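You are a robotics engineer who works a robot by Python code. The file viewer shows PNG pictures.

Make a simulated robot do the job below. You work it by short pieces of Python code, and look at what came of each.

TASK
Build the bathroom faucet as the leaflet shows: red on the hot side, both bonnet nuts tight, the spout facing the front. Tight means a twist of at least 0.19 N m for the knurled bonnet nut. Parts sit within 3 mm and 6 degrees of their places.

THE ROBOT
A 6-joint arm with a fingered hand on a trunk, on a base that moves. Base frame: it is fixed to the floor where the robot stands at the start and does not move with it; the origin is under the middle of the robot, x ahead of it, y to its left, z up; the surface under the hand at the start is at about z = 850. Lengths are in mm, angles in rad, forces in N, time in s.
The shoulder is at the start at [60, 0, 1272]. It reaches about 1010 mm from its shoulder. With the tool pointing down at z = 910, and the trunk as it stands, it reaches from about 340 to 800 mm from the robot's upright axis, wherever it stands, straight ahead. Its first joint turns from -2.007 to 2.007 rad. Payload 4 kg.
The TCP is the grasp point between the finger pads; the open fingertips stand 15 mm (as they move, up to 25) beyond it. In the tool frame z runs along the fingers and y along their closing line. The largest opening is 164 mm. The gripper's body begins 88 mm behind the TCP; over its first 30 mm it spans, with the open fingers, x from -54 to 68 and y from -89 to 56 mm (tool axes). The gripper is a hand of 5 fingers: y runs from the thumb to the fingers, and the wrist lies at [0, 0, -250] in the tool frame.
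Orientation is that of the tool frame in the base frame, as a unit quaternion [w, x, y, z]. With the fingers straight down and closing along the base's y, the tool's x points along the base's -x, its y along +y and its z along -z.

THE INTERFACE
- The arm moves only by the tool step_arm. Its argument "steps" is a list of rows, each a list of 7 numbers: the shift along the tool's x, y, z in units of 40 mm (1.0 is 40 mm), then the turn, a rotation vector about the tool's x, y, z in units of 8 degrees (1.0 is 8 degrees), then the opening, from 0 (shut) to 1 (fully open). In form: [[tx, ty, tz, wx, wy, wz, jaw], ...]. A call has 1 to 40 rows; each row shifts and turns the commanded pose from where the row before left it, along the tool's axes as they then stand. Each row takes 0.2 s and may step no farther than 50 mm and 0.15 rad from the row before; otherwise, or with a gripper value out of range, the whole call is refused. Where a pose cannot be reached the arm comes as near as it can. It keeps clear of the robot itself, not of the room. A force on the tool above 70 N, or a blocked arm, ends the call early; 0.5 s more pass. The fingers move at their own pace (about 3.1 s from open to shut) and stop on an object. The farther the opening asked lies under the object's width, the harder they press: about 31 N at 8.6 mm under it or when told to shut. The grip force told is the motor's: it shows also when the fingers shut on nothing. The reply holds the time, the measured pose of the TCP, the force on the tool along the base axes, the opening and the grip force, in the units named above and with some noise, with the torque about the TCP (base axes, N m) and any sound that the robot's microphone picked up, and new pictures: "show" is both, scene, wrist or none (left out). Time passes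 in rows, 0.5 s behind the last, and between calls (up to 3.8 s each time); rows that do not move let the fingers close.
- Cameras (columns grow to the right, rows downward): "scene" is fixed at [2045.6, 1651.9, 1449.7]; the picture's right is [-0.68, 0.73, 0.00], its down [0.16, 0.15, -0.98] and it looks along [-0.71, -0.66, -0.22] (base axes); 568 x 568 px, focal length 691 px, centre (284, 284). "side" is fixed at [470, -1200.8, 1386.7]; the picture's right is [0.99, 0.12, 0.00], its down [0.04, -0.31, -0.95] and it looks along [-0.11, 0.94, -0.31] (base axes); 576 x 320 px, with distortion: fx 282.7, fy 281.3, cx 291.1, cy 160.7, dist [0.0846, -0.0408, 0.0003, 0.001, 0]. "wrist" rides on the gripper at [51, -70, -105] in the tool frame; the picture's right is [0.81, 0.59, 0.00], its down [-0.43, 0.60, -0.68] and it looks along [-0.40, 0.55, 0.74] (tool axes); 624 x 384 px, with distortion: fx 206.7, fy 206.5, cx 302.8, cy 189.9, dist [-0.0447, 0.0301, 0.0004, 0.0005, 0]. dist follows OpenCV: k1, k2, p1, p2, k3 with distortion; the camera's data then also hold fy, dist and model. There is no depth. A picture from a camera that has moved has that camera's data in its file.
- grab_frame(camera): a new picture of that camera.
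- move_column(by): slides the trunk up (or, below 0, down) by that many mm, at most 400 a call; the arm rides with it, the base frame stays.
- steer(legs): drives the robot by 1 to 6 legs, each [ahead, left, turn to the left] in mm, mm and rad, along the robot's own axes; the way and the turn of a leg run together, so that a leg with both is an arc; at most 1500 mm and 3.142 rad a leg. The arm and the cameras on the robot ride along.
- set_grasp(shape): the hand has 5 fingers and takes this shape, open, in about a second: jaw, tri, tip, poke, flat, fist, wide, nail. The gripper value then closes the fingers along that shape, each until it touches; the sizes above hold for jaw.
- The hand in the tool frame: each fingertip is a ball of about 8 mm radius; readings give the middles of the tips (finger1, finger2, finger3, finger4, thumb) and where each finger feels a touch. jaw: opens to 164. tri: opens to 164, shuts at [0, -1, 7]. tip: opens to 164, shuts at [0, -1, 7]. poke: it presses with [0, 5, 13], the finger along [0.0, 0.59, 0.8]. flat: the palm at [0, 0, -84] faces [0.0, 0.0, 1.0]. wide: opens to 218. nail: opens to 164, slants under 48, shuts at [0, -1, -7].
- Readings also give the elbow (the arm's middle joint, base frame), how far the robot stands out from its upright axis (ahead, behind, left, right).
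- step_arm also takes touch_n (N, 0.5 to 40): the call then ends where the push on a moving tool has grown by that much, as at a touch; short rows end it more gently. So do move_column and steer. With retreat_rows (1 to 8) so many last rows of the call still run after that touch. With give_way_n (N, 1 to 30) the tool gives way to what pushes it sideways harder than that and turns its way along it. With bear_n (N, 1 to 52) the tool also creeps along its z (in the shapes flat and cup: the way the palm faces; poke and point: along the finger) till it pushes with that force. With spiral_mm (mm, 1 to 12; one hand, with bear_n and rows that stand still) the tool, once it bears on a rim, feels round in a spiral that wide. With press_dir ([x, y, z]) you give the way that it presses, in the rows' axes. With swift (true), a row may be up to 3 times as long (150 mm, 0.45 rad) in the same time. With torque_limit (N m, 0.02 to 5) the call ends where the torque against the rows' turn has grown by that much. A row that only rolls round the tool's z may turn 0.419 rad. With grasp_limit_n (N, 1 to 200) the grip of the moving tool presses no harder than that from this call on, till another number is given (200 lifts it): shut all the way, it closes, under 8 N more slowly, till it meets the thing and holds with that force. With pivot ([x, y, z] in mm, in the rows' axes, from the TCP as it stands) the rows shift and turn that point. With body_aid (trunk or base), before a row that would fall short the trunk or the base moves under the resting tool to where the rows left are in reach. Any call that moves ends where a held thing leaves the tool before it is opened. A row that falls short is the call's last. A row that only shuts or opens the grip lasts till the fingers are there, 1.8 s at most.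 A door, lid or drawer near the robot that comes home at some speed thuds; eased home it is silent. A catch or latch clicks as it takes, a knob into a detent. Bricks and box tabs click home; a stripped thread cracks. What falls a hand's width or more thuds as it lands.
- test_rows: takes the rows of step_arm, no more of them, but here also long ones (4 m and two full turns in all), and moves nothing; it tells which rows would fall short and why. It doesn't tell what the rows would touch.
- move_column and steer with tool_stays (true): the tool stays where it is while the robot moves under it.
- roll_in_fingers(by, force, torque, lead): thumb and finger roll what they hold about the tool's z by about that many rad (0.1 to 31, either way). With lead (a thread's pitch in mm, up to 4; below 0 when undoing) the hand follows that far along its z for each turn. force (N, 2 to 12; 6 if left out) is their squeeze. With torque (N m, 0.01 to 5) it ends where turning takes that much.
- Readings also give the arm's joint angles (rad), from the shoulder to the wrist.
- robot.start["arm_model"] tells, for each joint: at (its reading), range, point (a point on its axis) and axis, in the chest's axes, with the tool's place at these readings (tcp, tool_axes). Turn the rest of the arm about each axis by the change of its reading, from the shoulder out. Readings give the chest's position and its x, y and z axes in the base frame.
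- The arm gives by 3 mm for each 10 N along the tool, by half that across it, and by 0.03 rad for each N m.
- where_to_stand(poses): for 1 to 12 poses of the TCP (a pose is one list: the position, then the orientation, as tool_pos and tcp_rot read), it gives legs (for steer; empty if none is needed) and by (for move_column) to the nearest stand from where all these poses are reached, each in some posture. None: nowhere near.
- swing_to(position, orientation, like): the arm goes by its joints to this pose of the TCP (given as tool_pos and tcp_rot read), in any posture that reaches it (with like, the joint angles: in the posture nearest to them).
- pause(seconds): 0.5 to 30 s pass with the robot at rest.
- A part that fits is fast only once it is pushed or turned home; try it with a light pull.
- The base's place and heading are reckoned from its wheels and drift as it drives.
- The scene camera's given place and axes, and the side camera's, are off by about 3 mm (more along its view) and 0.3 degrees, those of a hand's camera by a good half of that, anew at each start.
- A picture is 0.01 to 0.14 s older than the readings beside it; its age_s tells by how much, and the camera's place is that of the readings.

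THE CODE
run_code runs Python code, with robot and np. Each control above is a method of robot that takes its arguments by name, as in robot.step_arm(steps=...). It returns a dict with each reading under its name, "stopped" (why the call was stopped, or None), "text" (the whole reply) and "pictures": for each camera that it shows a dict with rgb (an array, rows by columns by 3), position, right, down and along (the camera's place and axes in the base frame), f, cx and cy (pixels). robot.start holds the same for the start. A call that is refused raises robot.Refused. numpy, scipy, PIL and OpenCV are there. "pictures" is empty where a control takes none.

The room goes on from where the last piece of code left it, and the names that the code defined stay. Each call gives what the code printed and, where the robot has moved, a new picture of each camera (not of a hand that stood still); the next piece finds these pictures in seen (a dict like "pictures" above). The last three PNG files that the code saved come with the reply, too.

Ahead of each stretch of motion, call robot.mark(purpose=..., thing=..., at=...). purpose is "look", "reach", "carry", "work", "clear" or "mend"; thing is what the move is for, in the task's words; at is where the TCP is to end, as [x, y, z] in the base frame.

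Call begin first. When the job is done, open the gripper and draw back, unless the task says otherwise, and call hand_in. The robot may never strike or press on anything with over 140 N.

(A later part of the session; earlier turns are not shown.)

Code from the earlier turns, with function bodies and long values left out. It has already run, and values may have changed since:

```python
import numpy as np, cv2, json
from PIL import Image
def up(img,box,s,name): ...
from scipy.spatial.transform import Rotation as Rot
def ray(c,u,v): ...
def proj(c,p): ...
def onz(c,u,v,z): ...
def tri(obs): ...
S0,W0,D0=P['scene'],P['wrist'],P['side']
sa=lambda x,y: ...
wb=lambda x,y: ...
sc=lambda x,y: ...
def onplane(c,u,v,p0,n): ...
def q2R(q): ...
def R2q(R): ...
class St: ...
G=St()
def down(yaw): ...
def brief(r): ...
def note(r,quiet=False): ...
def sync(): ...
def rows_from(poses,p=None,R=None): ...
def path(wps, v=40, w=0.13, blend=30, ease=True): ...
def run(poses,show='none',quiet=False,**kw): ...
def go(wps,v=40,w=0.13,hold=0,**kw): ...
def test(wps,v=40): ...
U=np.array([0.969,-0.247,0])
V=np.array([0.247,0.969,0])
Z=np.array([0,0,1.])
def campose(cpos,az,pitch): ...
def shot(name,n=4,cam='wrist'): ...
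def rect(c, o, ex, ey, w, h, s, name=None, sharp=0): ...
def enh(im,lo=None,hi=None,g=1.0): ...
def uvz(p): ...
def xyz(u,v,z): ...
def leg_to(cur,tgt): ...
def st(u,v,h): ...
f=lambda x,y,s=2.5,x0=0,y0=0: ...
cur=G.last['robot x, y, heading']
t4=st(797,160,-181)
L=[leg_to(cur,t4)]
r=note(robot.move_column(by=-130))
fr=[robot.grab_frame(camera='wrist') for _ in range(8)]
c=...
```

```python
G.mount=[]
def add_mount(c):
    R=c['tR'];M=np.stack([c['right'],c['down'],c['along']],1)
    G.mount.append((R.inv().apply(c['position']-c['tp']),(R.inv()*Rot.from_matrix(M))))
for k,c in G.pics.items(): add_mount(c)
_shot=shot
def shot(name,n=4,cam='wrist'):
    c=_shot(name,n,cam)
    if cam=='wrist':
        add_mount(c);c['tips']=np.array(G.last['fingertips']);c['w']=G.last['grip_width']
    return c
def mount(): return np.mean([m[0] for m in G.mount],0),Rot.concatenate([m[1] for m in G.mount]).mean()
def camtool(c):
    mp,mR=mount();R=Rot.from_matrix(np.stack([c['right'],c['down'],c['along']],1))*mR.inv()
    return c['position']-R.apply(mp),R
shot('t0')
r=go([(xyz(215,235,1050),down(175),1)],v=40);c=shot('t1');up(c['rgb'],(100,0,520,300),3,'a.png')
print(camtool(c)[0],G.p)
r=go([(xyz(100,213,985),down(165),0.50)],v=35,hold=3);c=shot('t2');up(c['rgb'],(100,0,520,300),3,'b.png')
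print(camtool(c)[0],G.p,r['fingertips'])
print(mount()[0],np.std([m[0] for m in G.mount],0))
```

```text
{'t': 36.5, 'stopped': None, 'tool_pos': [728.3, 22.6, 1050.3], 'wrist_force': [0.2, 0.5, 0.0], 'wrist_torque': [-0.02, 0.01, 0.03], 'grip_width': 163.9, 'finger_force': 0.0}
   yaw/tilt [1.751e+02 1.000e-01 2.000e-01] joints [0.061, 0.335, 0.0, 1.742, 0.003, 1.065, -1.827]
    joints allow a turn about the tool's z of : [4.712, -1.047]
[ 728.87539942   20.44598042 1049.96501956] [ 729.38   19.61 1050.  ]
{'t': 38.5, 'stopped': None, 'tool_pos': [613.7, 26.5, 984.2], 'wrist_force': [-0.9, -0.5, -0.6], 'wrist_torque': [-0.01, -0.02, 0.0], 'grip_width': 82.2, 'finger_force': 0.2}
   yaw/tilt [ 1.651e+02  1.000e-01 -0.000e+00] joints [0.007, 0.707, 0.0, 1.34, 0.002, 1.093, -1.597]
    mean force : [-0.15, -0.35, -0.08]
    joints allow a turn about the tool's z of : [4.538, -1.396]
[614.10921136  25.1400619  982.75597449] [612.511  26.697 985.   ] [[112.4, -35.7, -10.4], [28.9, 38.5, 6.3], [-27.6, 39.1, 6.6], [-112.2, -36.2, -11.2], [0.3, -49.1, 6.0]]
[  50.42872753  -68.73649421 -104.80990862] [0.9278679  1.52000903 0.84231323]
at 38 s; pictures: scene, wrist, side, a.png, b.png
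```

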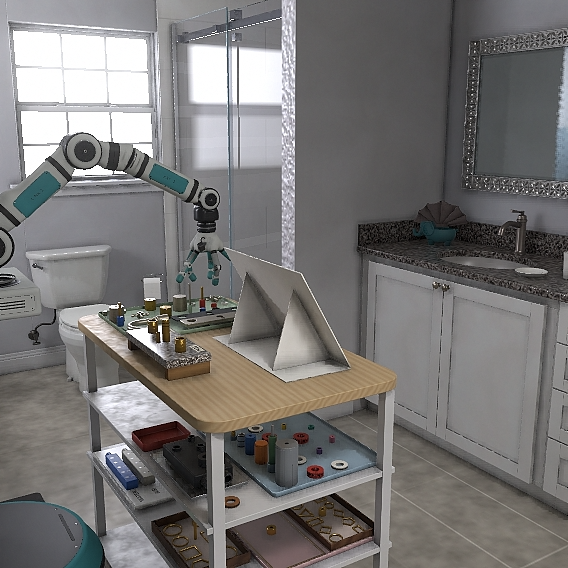

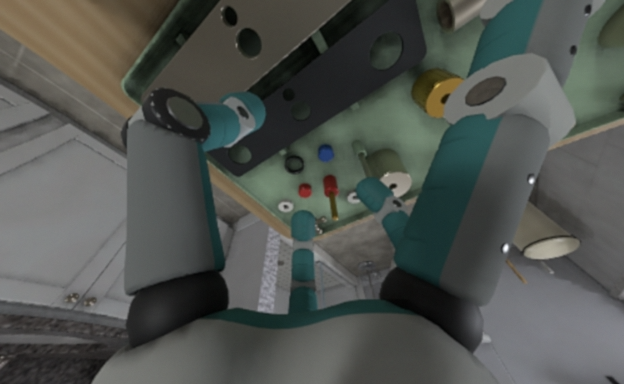

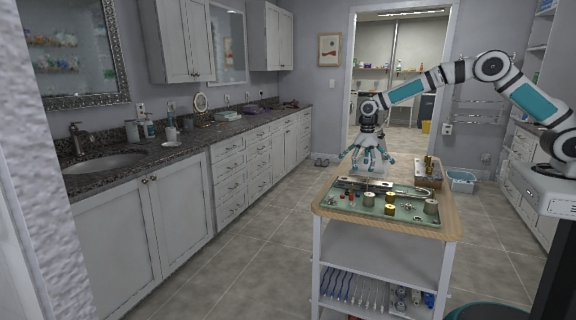

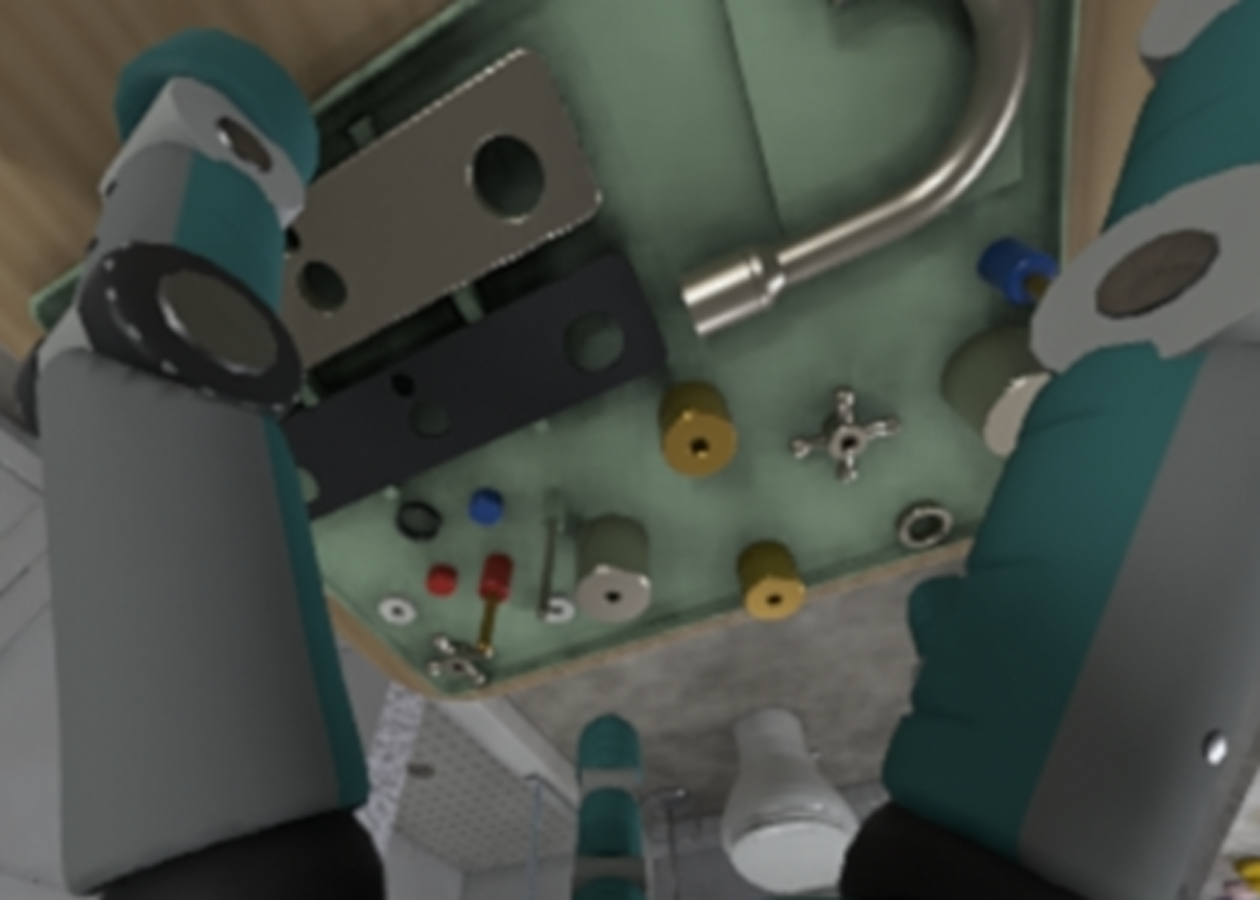

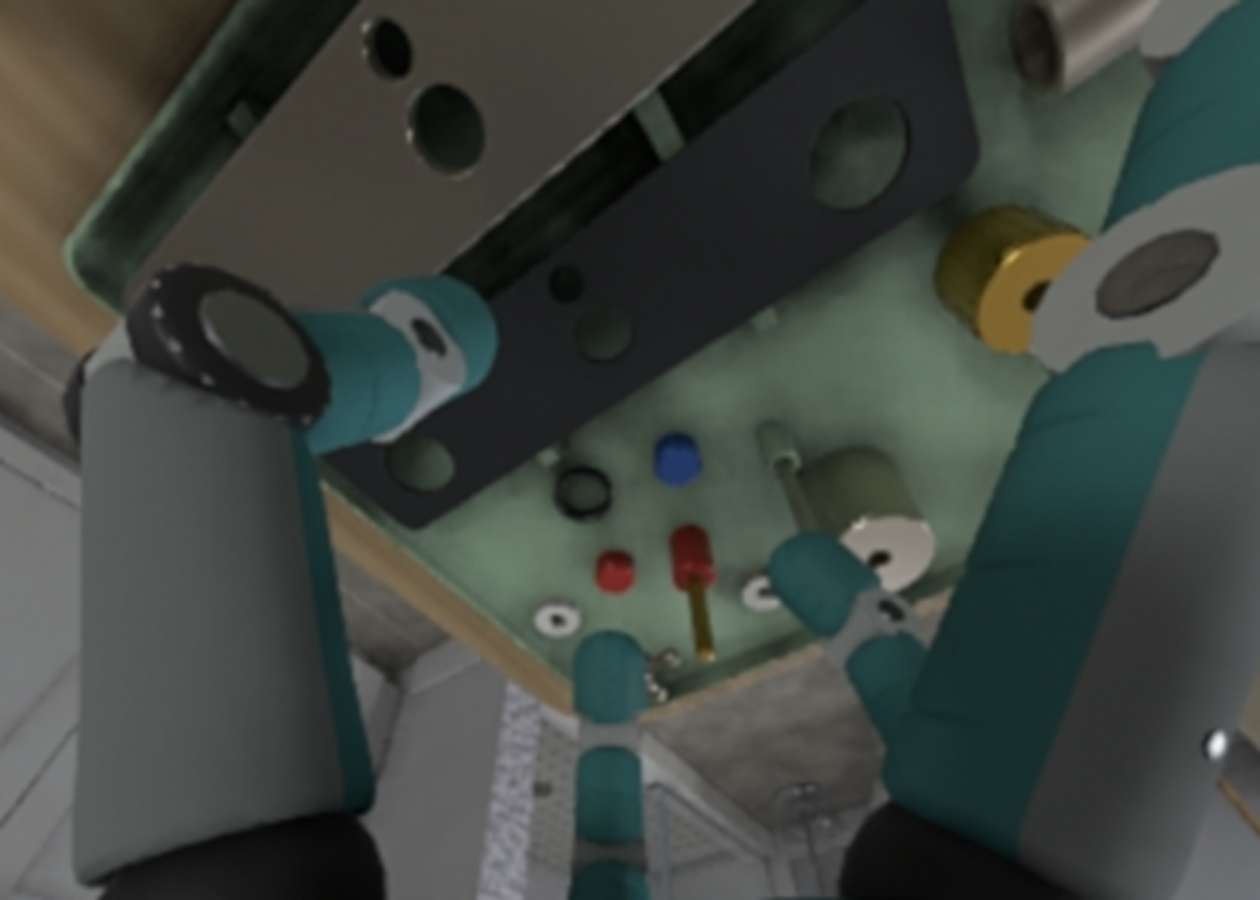

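```python
print(G.pics['drive4']['position'],G.pics['t0']['position'])
def px(name,x,y,s=3,x0=100,y0=0): return (G.pics[name],x0+(x+.5)/s-.5,y0+(y+.5)/s-.5)
a=lambda x,y:px('t1',x,y);b=lambda x,y:px('t2',x,y);d4=lambda x,y:px('drive4',x,y,2.5,0,0);t0=lambda x,y:(G.pics['t0'],x,y)
obs=dict(
 gR=[a(595,341),b(859,152)], gC=[a(430,419),b(603,333),t0(96,50)], gS=[a(402,384),b(565,283)], gL=[b(420,464),d4(252,112),t0(21,55)],
 pC=[a(323,286),b(446,129)], oring=[a(418,520),b(583,493),t0(100,98)], capB=[a(486,511),b(679,465)], capR=[a(441,583),b(615,576)],
 wash1=[a(396,610),b(557,620),t0(93,135)], wash2=[a(558,609),b(765,594)], stemR=[a(485,652),b(706,656)], bell1=[a(613,596),b(879,558),d4(503,286)],
 nut1=[a(700,446),b(1038,295),d4(567,182),t0(203,96)], nut2=[a(773,599),d4(621,328),t0(234,164)], h2=[a(848,443),d4(674,222),t0(259,114)],
 ring=[a(924,526),d4(729,311),t0(288,155)], bell2=[d4(765,223),t0(307,117)], stemB=[d4(771,149),t0(310,82)], knob=[d4(788,310),t0(318,155)])
M={}
for k,o in obs.items():
    p,e=tri(o);M[k]=uvz(p);print(k,M[k],e)
print('pR',uvz(onz(*a(507,177),M['pC'][2])),'rod',uvz(onz(*b(778,440),855)),uvz(onz(*a(555,500),855)),'h1',uvz(onz(*a(457,664),868)))
```

```text
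[ 886.   -30.1 1320.8] [ 884.5  -30.1 1191.8]
gR [194.7 210.5 868.9] [0.0, 0.0]
gC [100.5 212.9 868.8] [0.4, 0.6, 1.0]
gS [100.7 234.5 870.5] [0.4, 0.4]
gL [  7.9 215.  870.6] [0.3, 0.7, 0.5]
pC [101.1 288.  873.7] [0.1, 0.1]
oring [ 47.4 157.8 860.1] [0.6, 0.5, 0.3]
capB [ 92.4 150.  869.2] [0.4, 0.4]
capR [ 34.6 115.7 870.1] [0.3, 0.3]
wash1 [-13.2 103.6 862.8] [1.1, 0.9, 0.7]
wash2 [ 84.4  53.6 861.9] [0.6, 0.6]
stemR [ 68.8 101.6 928.3] [0.5, 0.5]
bell1 [142.2  83.1 900.5] [1.4, 0.6, 1.0]
nut1 [221.8 147.3 888.1] [1.2, 0.5, 0.9, 1.2]
nut2 [223.2  24.6 885. ] [2.2, 1.4, 0.7]
h2 [290.3 103.4 869.7] [1.4, 1.4, 0.1]
ring [320.9  15.8 859.7] [0.9, 1.5, 0.7]
bell2 [366.8 104.5 908. ] [0.0, 0.0]
stemB [376.7 157.4 936.7] [0.4, 0.4]
knob [377.2  17.9 875.4] [0.2, 0.2]
pR [195.3 286.3 873.7] rod [129.3 126.4 855. ] [126.  130.6 855. ] h1 [ -6.9  42.6 868. ]
at 38 s; pictures: none, as the robot has not moved
```

```python
def top(c,u0,u1,v0,v1,z,s,name,grid=10,g=0.6,sharp=1.0,marks=[]):
    im=rect(c,xyz(u0,v1,z),U,-V,u1-u0,v1-v0,s,None,sharp);im=np.ascontiguousarray(enh(im,g=g))
    ov=im.copy()
    for u in range(int(np.ceil(u0/grid))*grid,int(u1)+1,grid):
        x=int(round((u-u0)*s-.5));cv2.line(ov,(x,0),(x,im.shape[0]),(255,255,0),1)
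        cv2.putText(im,str(u),(x+2,12),0,0.4,(255,0,0),1)
    for v in range(int(np.ceil(v0/grid))*grid,int(v1)+1,grid):
        y=int(round((v1-v)*s-.5));cv2.line(ov,(0,y),(im.shape[1],y),(255,255,0),1)
        cv2.putText(im,str(v),(2,y-2),0,0.4,(255,0,0),1)
    im=cv2.addWeighted(im,0.8,ov,0.2,0)
    for (u,v,rr) in marks: cv2.circle(im,(int(((u-u0)*s-.5)*16),int(((v1-v)*s-.5)*16)),int(rr*s*16),(0,255,255),1,cv2.LINE_AA,4)
    if name: Image.fromarray(im).save(name)
    return im
top(G.pics['t2'],-30,240,160,330,869.5,5,'a.png')
top(G.pics['t2'],-30,240,160,330,873.7,5,'b.png')
```

```text
at 38 s; pictures: a.png, b.png
```

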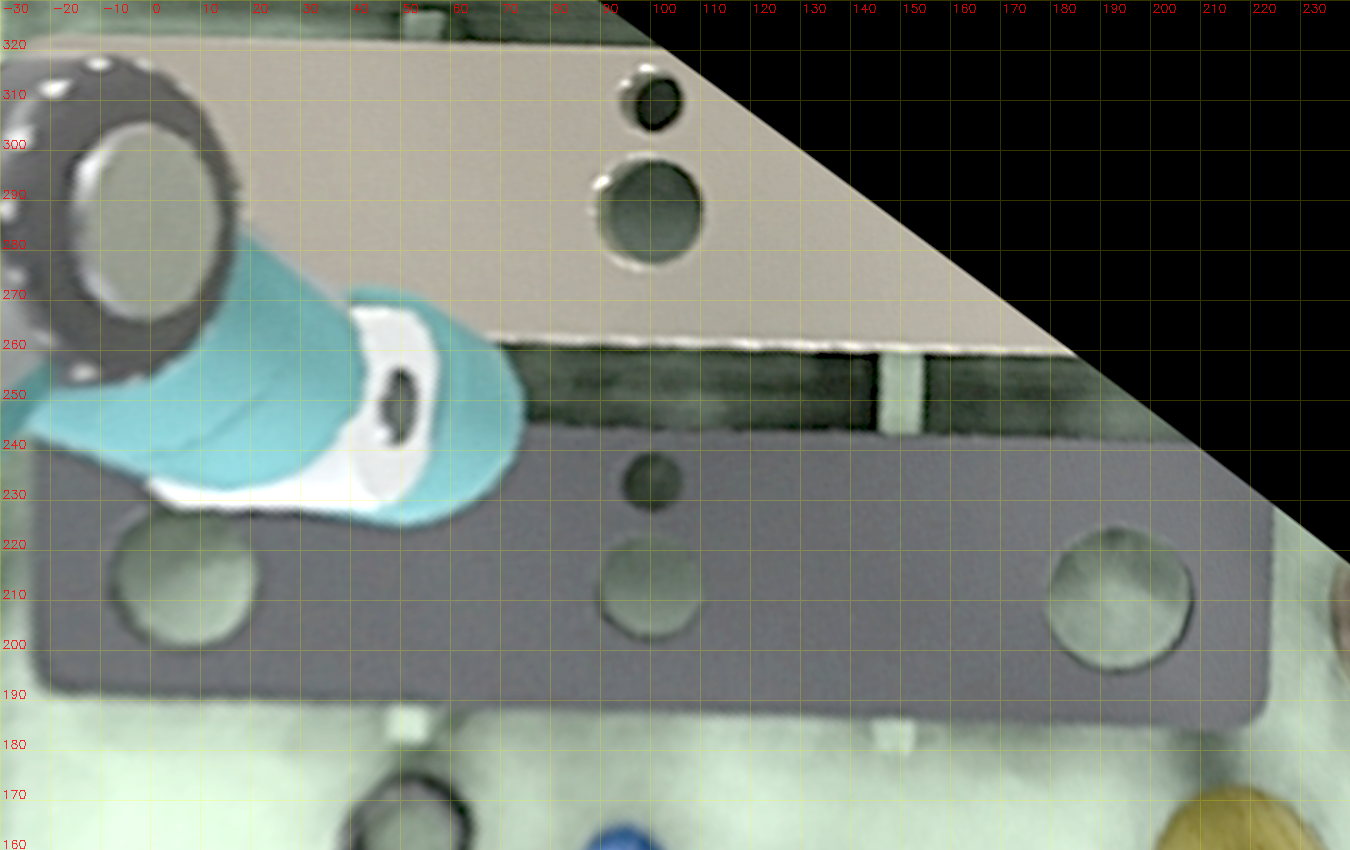

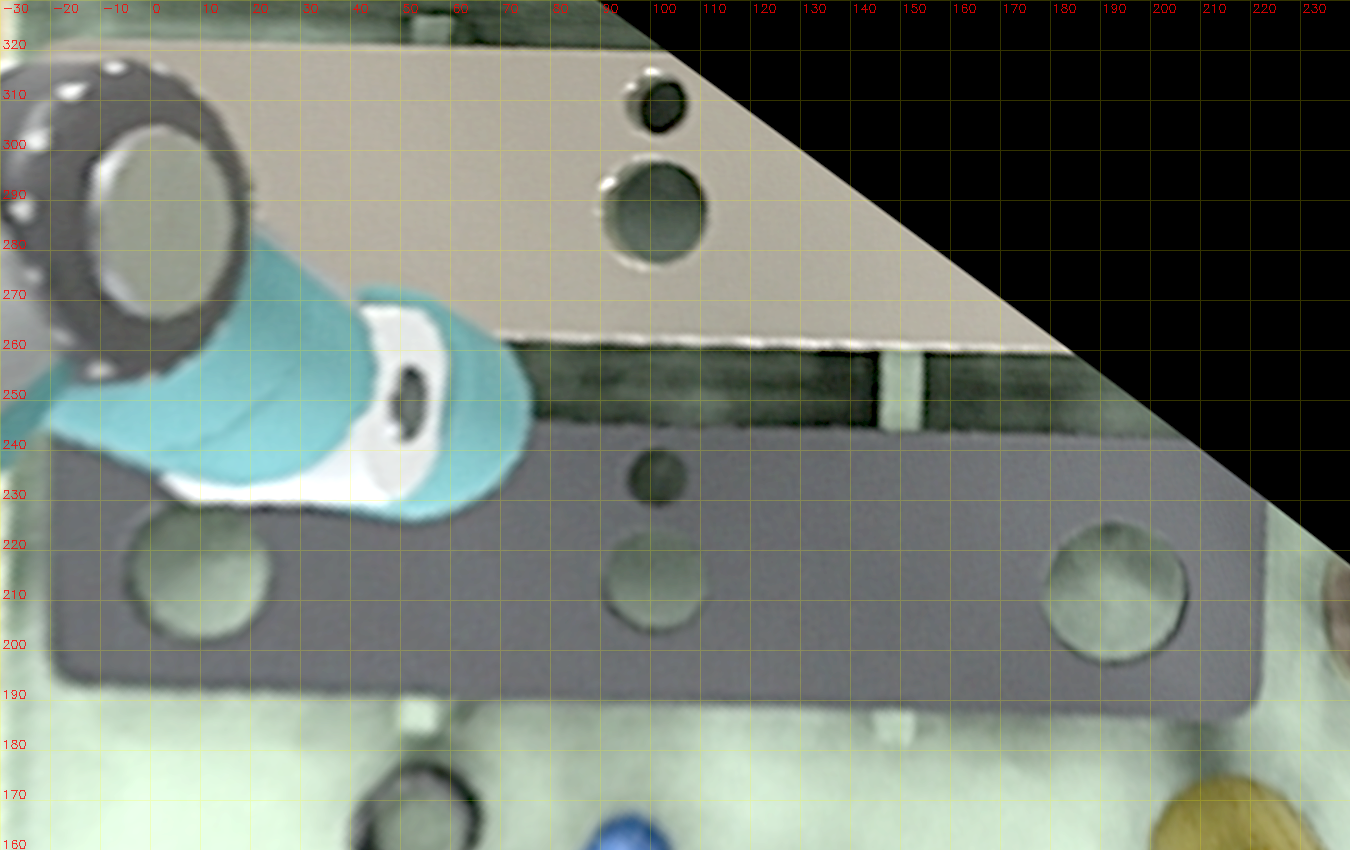

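```python
def toolcam(c=None):
    mp,mR=mount();Mx=mR.as_matrix()
    d=dict(W0);d.update(position=mp,right=Mx[:,0],down=Mx[:,1],along=Mx[:,2])
    if c is not None: d['rgb']=c['rgb'];d['rgbf']=c.get('rgbf',c['rgb'])
    return d
TC=toolcam()
print(TC['position'],TC['right'],TC['down'],TC['along'])
for nm,pts in [('t2',[(255,340),(428,337)]),('t1',[(218,323),(245,145)])]:
    for (x,y) in pts:
        _,u,v=px(nm,x,y);print(nm,[onplane(TC,u,v,[xx,0,0],np.array([1.,0,0])).round(1) for xx in (8,10,12)])
def overlay_tips(c,name,box=(100,0,520,300),s=3,tips=None,extra=[]):
    x0,y0,x1,y1=box
    im=cv2.resize(enh(c['rgbf'][y0:y1,x0:x1],g=0.7),None,fx=s,fy=s,interpolation=cv2.INTER_CUBIC)
    T=toolcam()
    for t in (c['tips'] if tips is None else tips):
        d=t-T['position'];d/=np.linalg.norm(d);e1=np.cross(d,[1,0,0]);e1/=np.linalg.norm(e1);e2=np.cross(d,e1)
        an=np.linspace(0,2*np.pi,40);uv=proj(T,t+8*(np.outer(np.cos(an),e1)+np.outer(np.sin(an),e2)))
        for q in uv: cv2.circle(im,(int((q[0]-x0+.5)*s-.5),int((q[1]-y0+.5)*s-.5)),1,(255,0,0),-1)
    for pts in extra:
        for q in proj(T,pts): cv2.circle(im,(int((q[0]-x0+.5)*s-.5),int((q[1]-y0+.5)*s-.5)),1,(255,255,0),-1)
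    Image.fromarray(im).save(name)
overlay_tips(G.pics['t2'],'a.png',(120,60,440,300),4)
sc_=shot('s_t2',6,'scene');up(sc_['rgb'],(160,210,260,310),9,'b.png')
sd_=shot('d_t2',6,'side');up(sd_['rgb'],(330,110,410,190),10,'c.png')
```

```text
[  50.42872753  -68.73649421 -104.80990862] [ 8.08706634e-01  5.88212146e-01 -2.26568970e-04] [-0.43338623  0.59558287 -0.67635599] [-0.39770587  0.54707177  0.73657486]
t2 [array([  8. , -69.9, -44.9]), array([ 10. , -69.9, -47.8]), array([ 12. , -69.8, -50.6])]
t2 [array([  8. , -55.6, -15.3]), array([ 10. , -56.2, -19.6]), array([ 12. , -56.8, -23.8])]
t1 [array([  8. , -72.9, -46.8]), array([ 10. , -72.7, -49.6]), array([ 12. , -72.5, -52.3])]
t1 [array([  8. , -85. , -16.1]), array([ 10. , -84.2, -20.2]), array([ 12. , -83.5, -24.4])]
at 38 s; pictures: a.png, b.png, c.png
```

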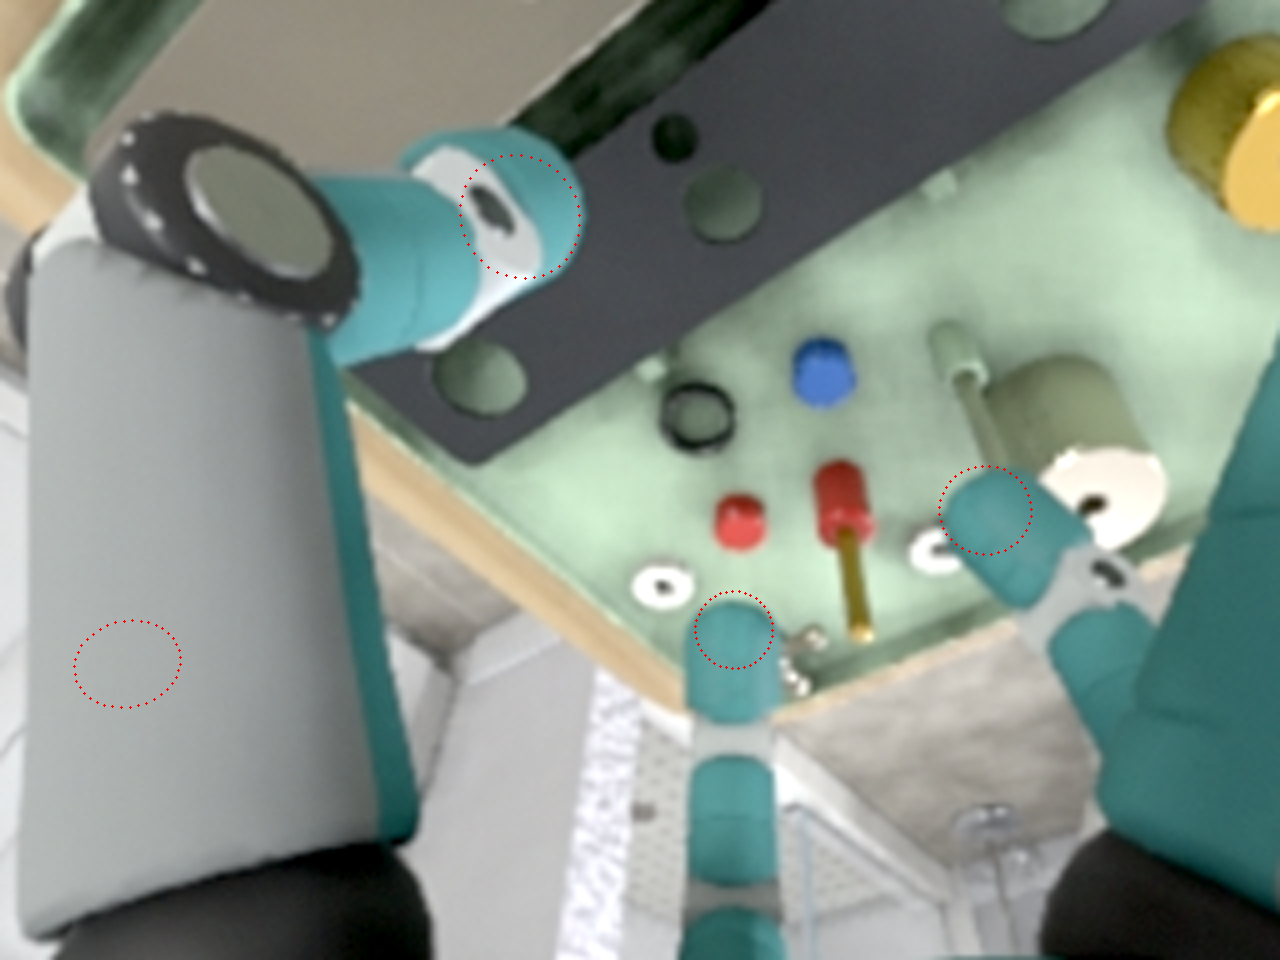

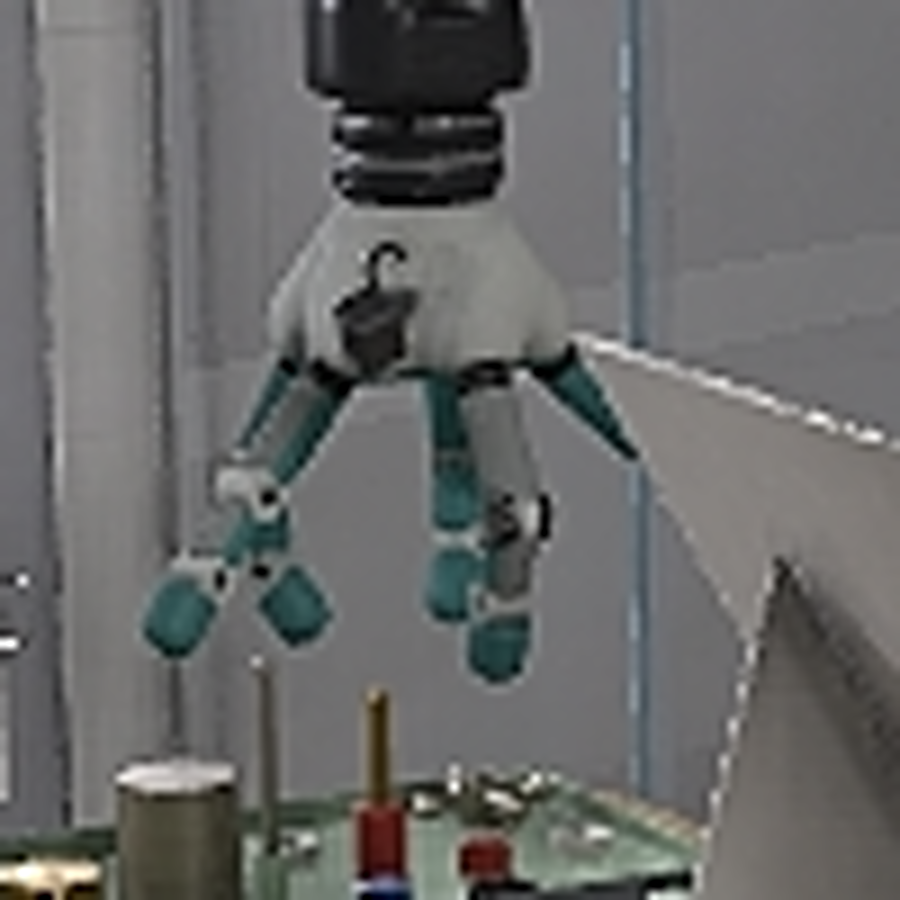

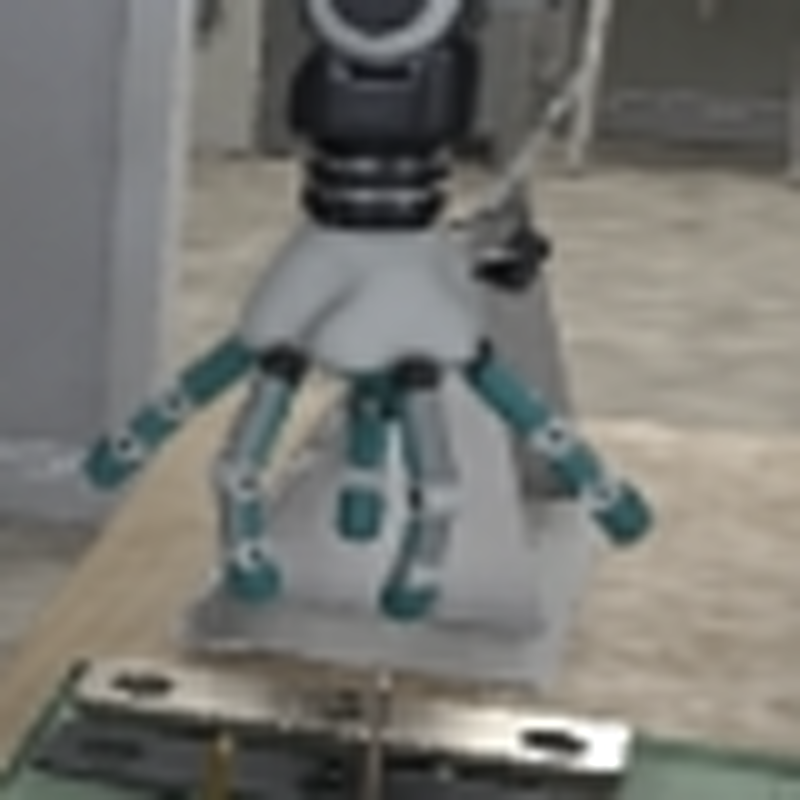

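```python
def W(w): return w/164.
def pose_est(c=None):
    # mean of the reading and of the hand camera's place
    p=np.array(G.last['tool_pos'],float)
    if c is None: return p
    return (p+camtool(c)[0])/2
Rg=down(164.3)
robot.mark(purpose='reach',thing='gasket',at=xyz(100.3,211.5,874.7).tolist())
r=go([(xyz(100.3,211.5,915),Rg,W(64)),(xyz(100.3,211.5,896),Rg,W(64),10)],v=25,hold=1)
c=shot('g1');print(uvz(G.p),uvz(r['tool_pos']),uvz(camtool(c)[0]),r['fingertips'])
overlay_tips(c,'a.png',(120,0,480,280),3.6)
tp=pose_est(c);mk=[tuple(uvz(tp+c['tR'].apply(t))[:2])+(8,) for t in c['tips']];print(mk)
top(c,20,180,160,300,869.5,7,'b.png',marks=mk)
```

```text
{'t': 40.4, 'stopped': None, 'tool_pos': [613.5, 24.1, 896.6], 'wrist_force': [-0.4, -0.6, -0.4], 'wrist_torque': [-0.01, 0.0, 0.03], 'grip_width': 63.0, 'finger_force': 0.0}
   yaw/tilt [164.5   0.2  -0. ] joints [0.005, 0.827, 0.0, 1.368, 0.0, 0.948, -1.585]
    joints allow a turn about the tool's z of : [4.538, -1.396]
[100.3 211.5 896. ] [101.6 210.7 896.6] [102.1 211.1 896.5] [[112.3, -36.3, -9.6], [23.1, 31.9, 2.3], [-22.7, 31.2, 2.0], [-112.2, -35.4, -9.4], [0.2, -39.6, 2.7]]
[(np.float64(214.9), np.float64(244.8), 8), (np.float64(124.3), np.float64(178.5), 8), (np.float64(78.5), np.float64(180.2), 8), (np.float64(-9.6), np.float64(248.7), 8), (np.float64(102.9), np.float64(250.5), 8)]
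at 40 s; pictures: scene, wrist, side, a.png, b.png
```

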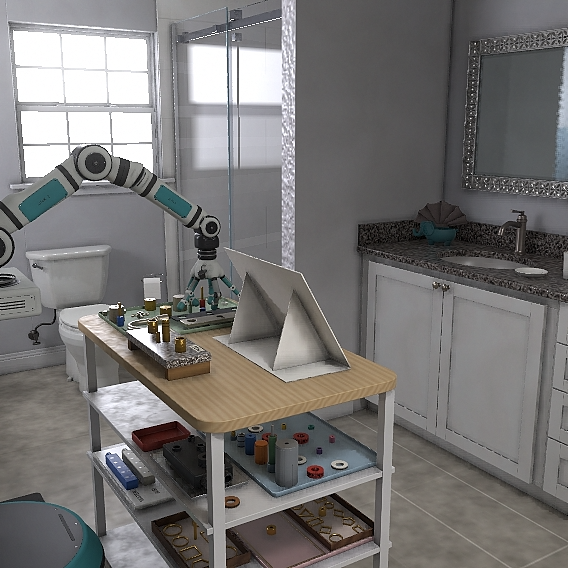

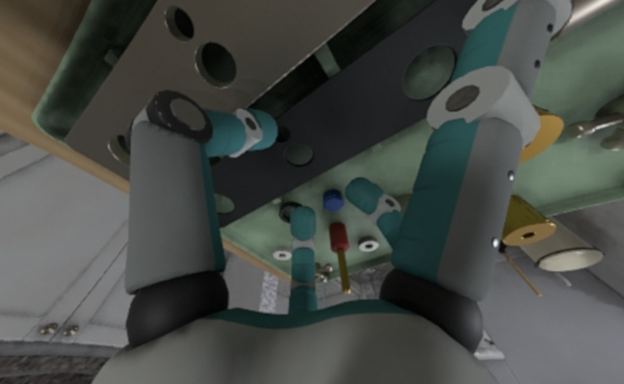

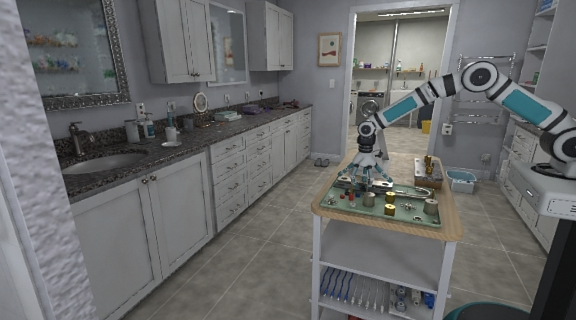

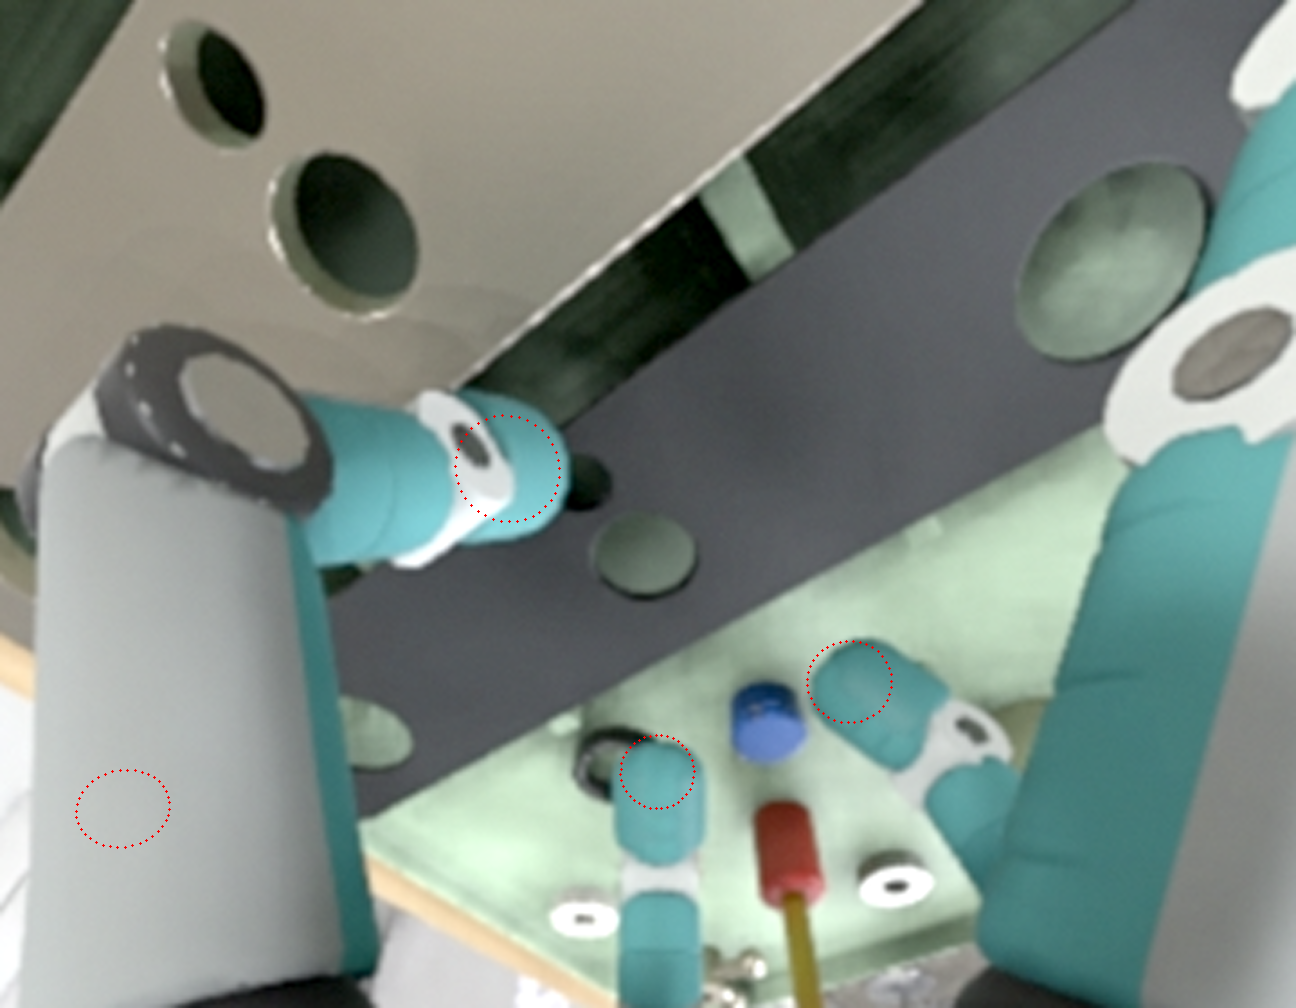

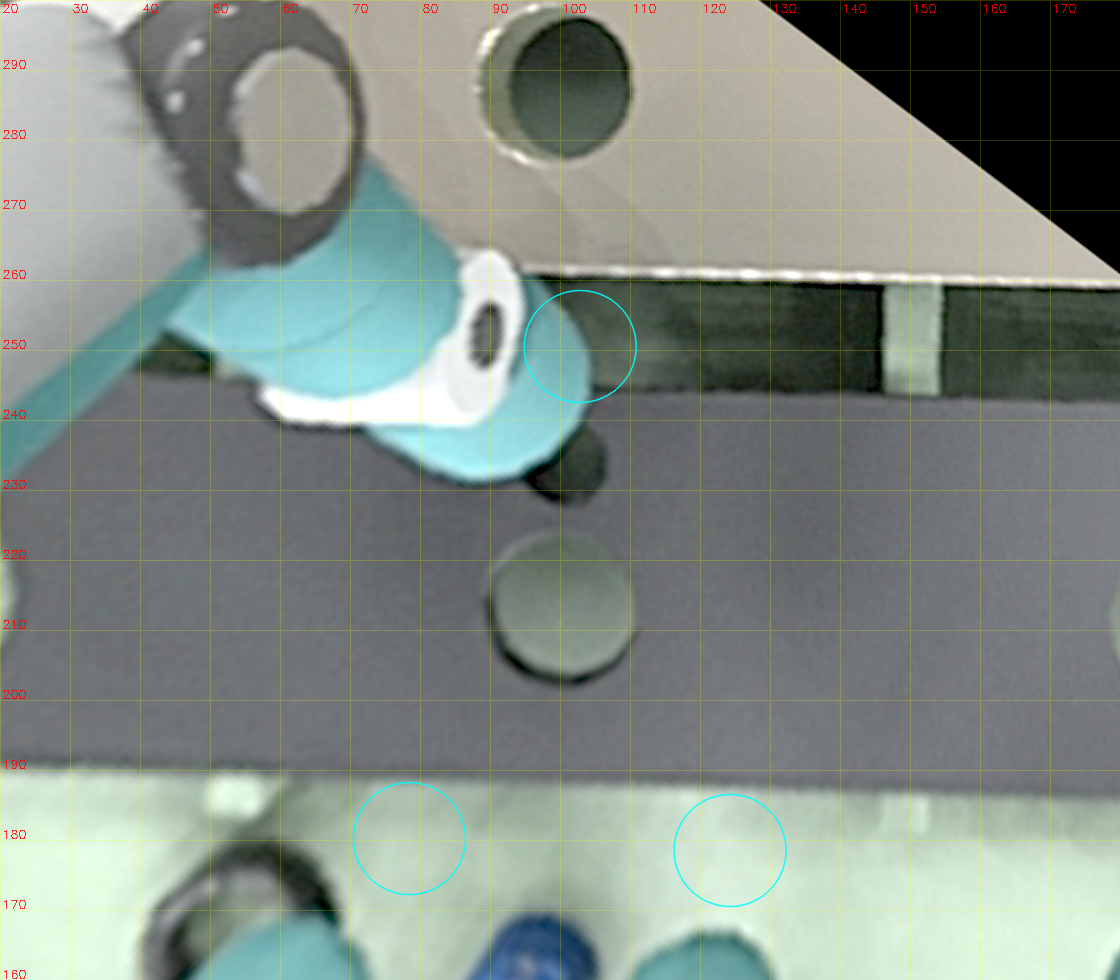

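```python
def fix(c=None,k=0.7):
    G.p=G.p+k*(pose_est(c)-G.p)
fix(c)
g=lambda z,v=211.8:xyz(100.3,v,z)
ps=[(g(888),Rg,W(64)),(g(882),Rg,W(64)),(g(878.5),Rg,W(64))]
r=run(ps,touch_n=4)
if not r['stopped']:
    ps=[(g(878.5),Rg,W(78)),(g(878.5),Rg,W(67)),(g(874.5),Rg,W(67)),(g(871.3),Rg,W(67))]
    r=run(ps,touch_n=4)
c=shot('g2');print(uvz(G.p),uvz(r['tool_pos']),uvz(camtool(c)[0]),r['fingertips'])
tp=pose_est(c);mk=[tuple(uvz(tp+c['tR'].apply(t))[:2])+(8,) for t in c['tips']]
top(c,20,180,160,300,869.5,7,'b.png',marks=mk)
```

```text
{'t': 41.5, 'stopped': None, 'tool_pos': [612.2, 26.8, 877.2], 'wrist_force': [-0.1, 0.1, 0.6], 'wrist_torque': [-0.04, 0.01, 0.04], 'grip_width': 63.3, 'finger_force': 0.2}
   yaw/tilt [164.5   0.2  -0. ] joints [0.007, 0.859, 0.0, 1.363, 0.0, 0.922, -1.587]
    joints allow a turn about the tool's z of : [4.538, -1.396]
{'t': 43.6, 'stopped': None, 'tool_pos': [611.3, 26.4, 872.5], 'wrist_force': [0.4, 0.5, -0.5], 'wrist_torque': [0.0, 0.0, 0.03], 'grip_width': 68.2, 'finger_force': 0.0}
   yaw/tilt [164.5   0.2  -0. ] joints [0.007, 0.873, 0.0, 1.356, 0.0, 0.913, -1.588]
    joints allow a turn about the tool's z of : [4.538, -1.396]
[100.3 211.8 871.3] [ 98.9 212.4 872.5] [ 99.2 212.9 871.9] [[112.8, -37.4, -11.5], [24.0, 34.5, 3.3], [-24.6, 32.6, 4.9], [-113.5, -36.9, -11.1], [-0.1, -41.8, 4.0]]
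at 44 s; pictures: scene, wrist, side, b.png
```

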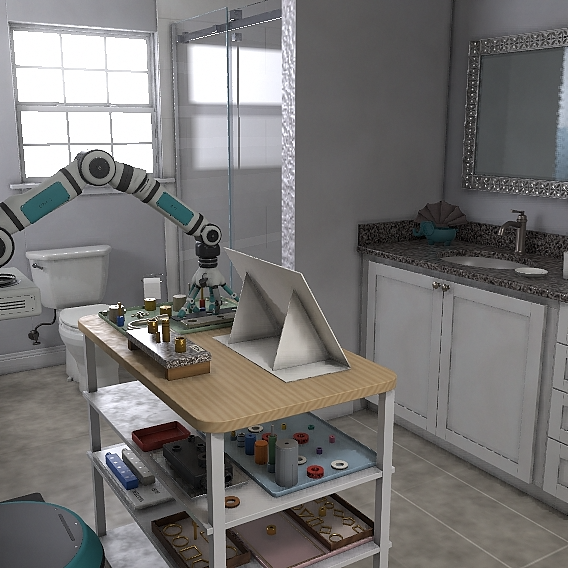

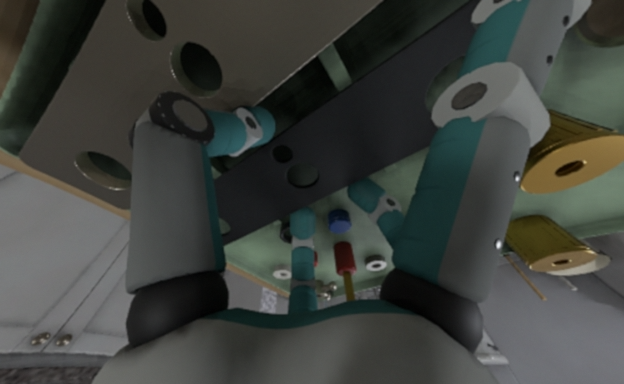

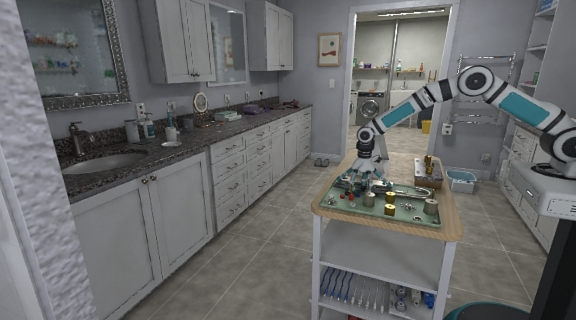

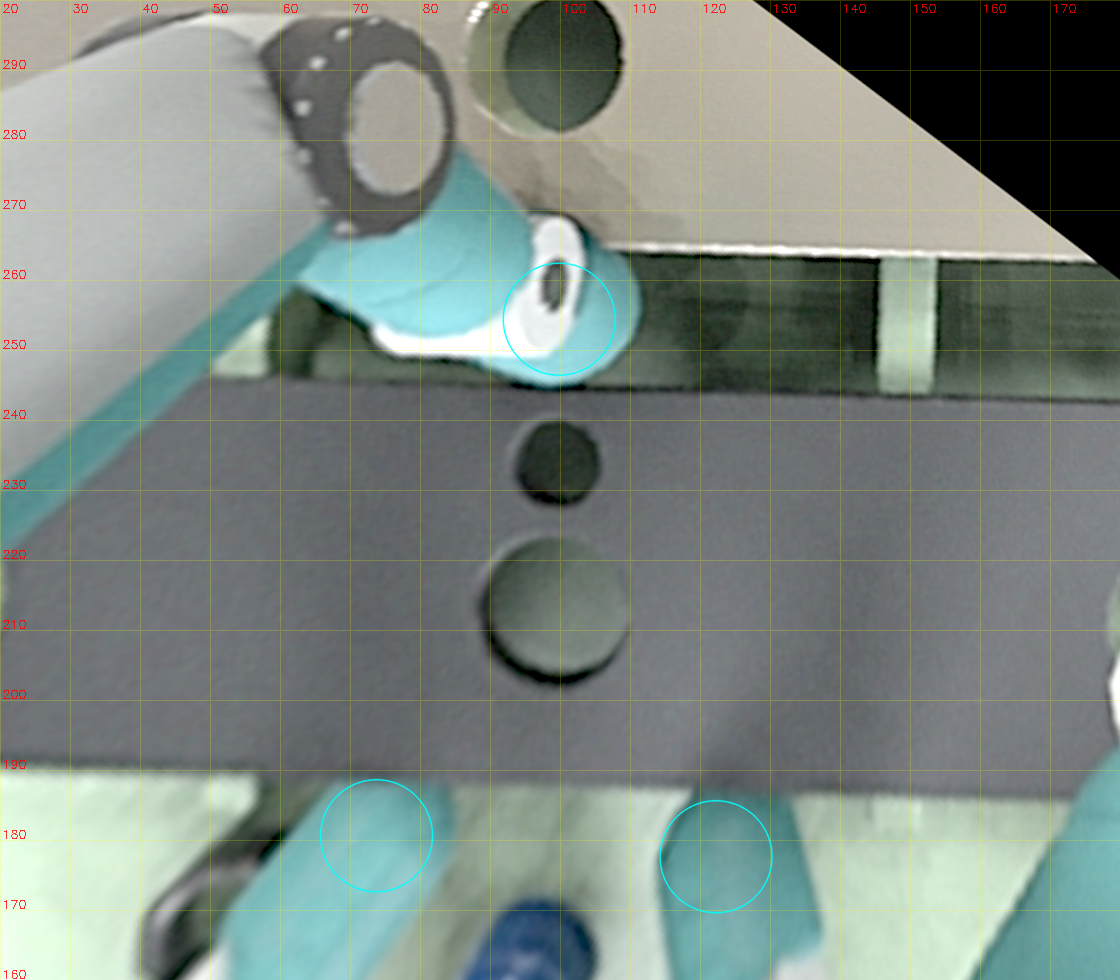

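```python
fix(c,0.5)
p0=xyz(uvz(G.p)[0],uvz(G.p)[1],870.0)
r=run([(p0,Rg,W(67)),(p0,Rg,W(45)),(p0,Rg,W(45))],grasp_limit_n=10);print(r['fingertips'])
robot.mark(purpose='carry',thing='gasket',at=xyz(378,508,912).tolist())
r=run([(p0+Z*4,Rg,W(45)),(p0+Z*12,Rg,W(45)),(p0+Z*25,Rg,W(45))]);print(r['fingertips'])
c=shot('g3');overlay_tips(c,'a.png',(120,0,480,280),3.6)
```

```text
{'t': 45.1, 'stopped': None, 'tool_pos': [612.6, 26.0, 873.6], 'wrist_force': [-0.4, 0.4, 4.3], 'wrist_torque': [0.13, -0.02, -0.01], 'grip_width': 57.7, 'finger_force': 9.6}
   yaw/tilt [ 1.645e+02  1.000e-01 -4.000e-01] joints [0.005, 0.873, 0.0, 1.356, -0.007, 0.913, -1.581]
    mean force : [0.9, 0.11, 5.0]
    touch : [[102.5, -33.1, 4.9], [19.4, 23.2, -0.5], [-20.5, 23.3, -0.7], [-102.7, -33.2, 4.1], [-0.6, -34.0, 6.3]]
    joints allow a turn about the tool's z of : [4.538, -1.396]
[[101.2, -33.6, -2.5], [19.7, 28.9, -0.7], [-20.1, 28.5, -1.6], [-103.7, -33.4, -1.9], [0.4, -34.2, -1.8]]
{'t': 46.2, 'stopped': 'stopped in row 3: the held thing left the tool; the commanded pose is now the measured one', 'tool_pos': [611.7, 25.3, 882.8], 'wrist_force': [1.1, -0.2, -0.5], 'wrist_torque': [-0.01, -0.01, 0.01], 'grip_width': 37.8, 'finger_force': 10.2}
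   yaw/tilt [164.5   0.2  -0. ] joints [0.007, 0.853, 0.0, 1.361, 0.0, 0.929, -1.587]
    joints allow a turn about the tool's z of : [4.538, -1.396]
    stopped in row 3 : the held thing left the tool; the commanded pose is now the measured one
[[96.9, -30.8, 2.3], [13.7, 19.3, -10.5], [-13.8, 19.6, -10.5], [-94.6, -31.1, 2.7], [0.1, -24.1, -10.7]]
at 47 s; pictures: scene, wrist, side, a.png
```

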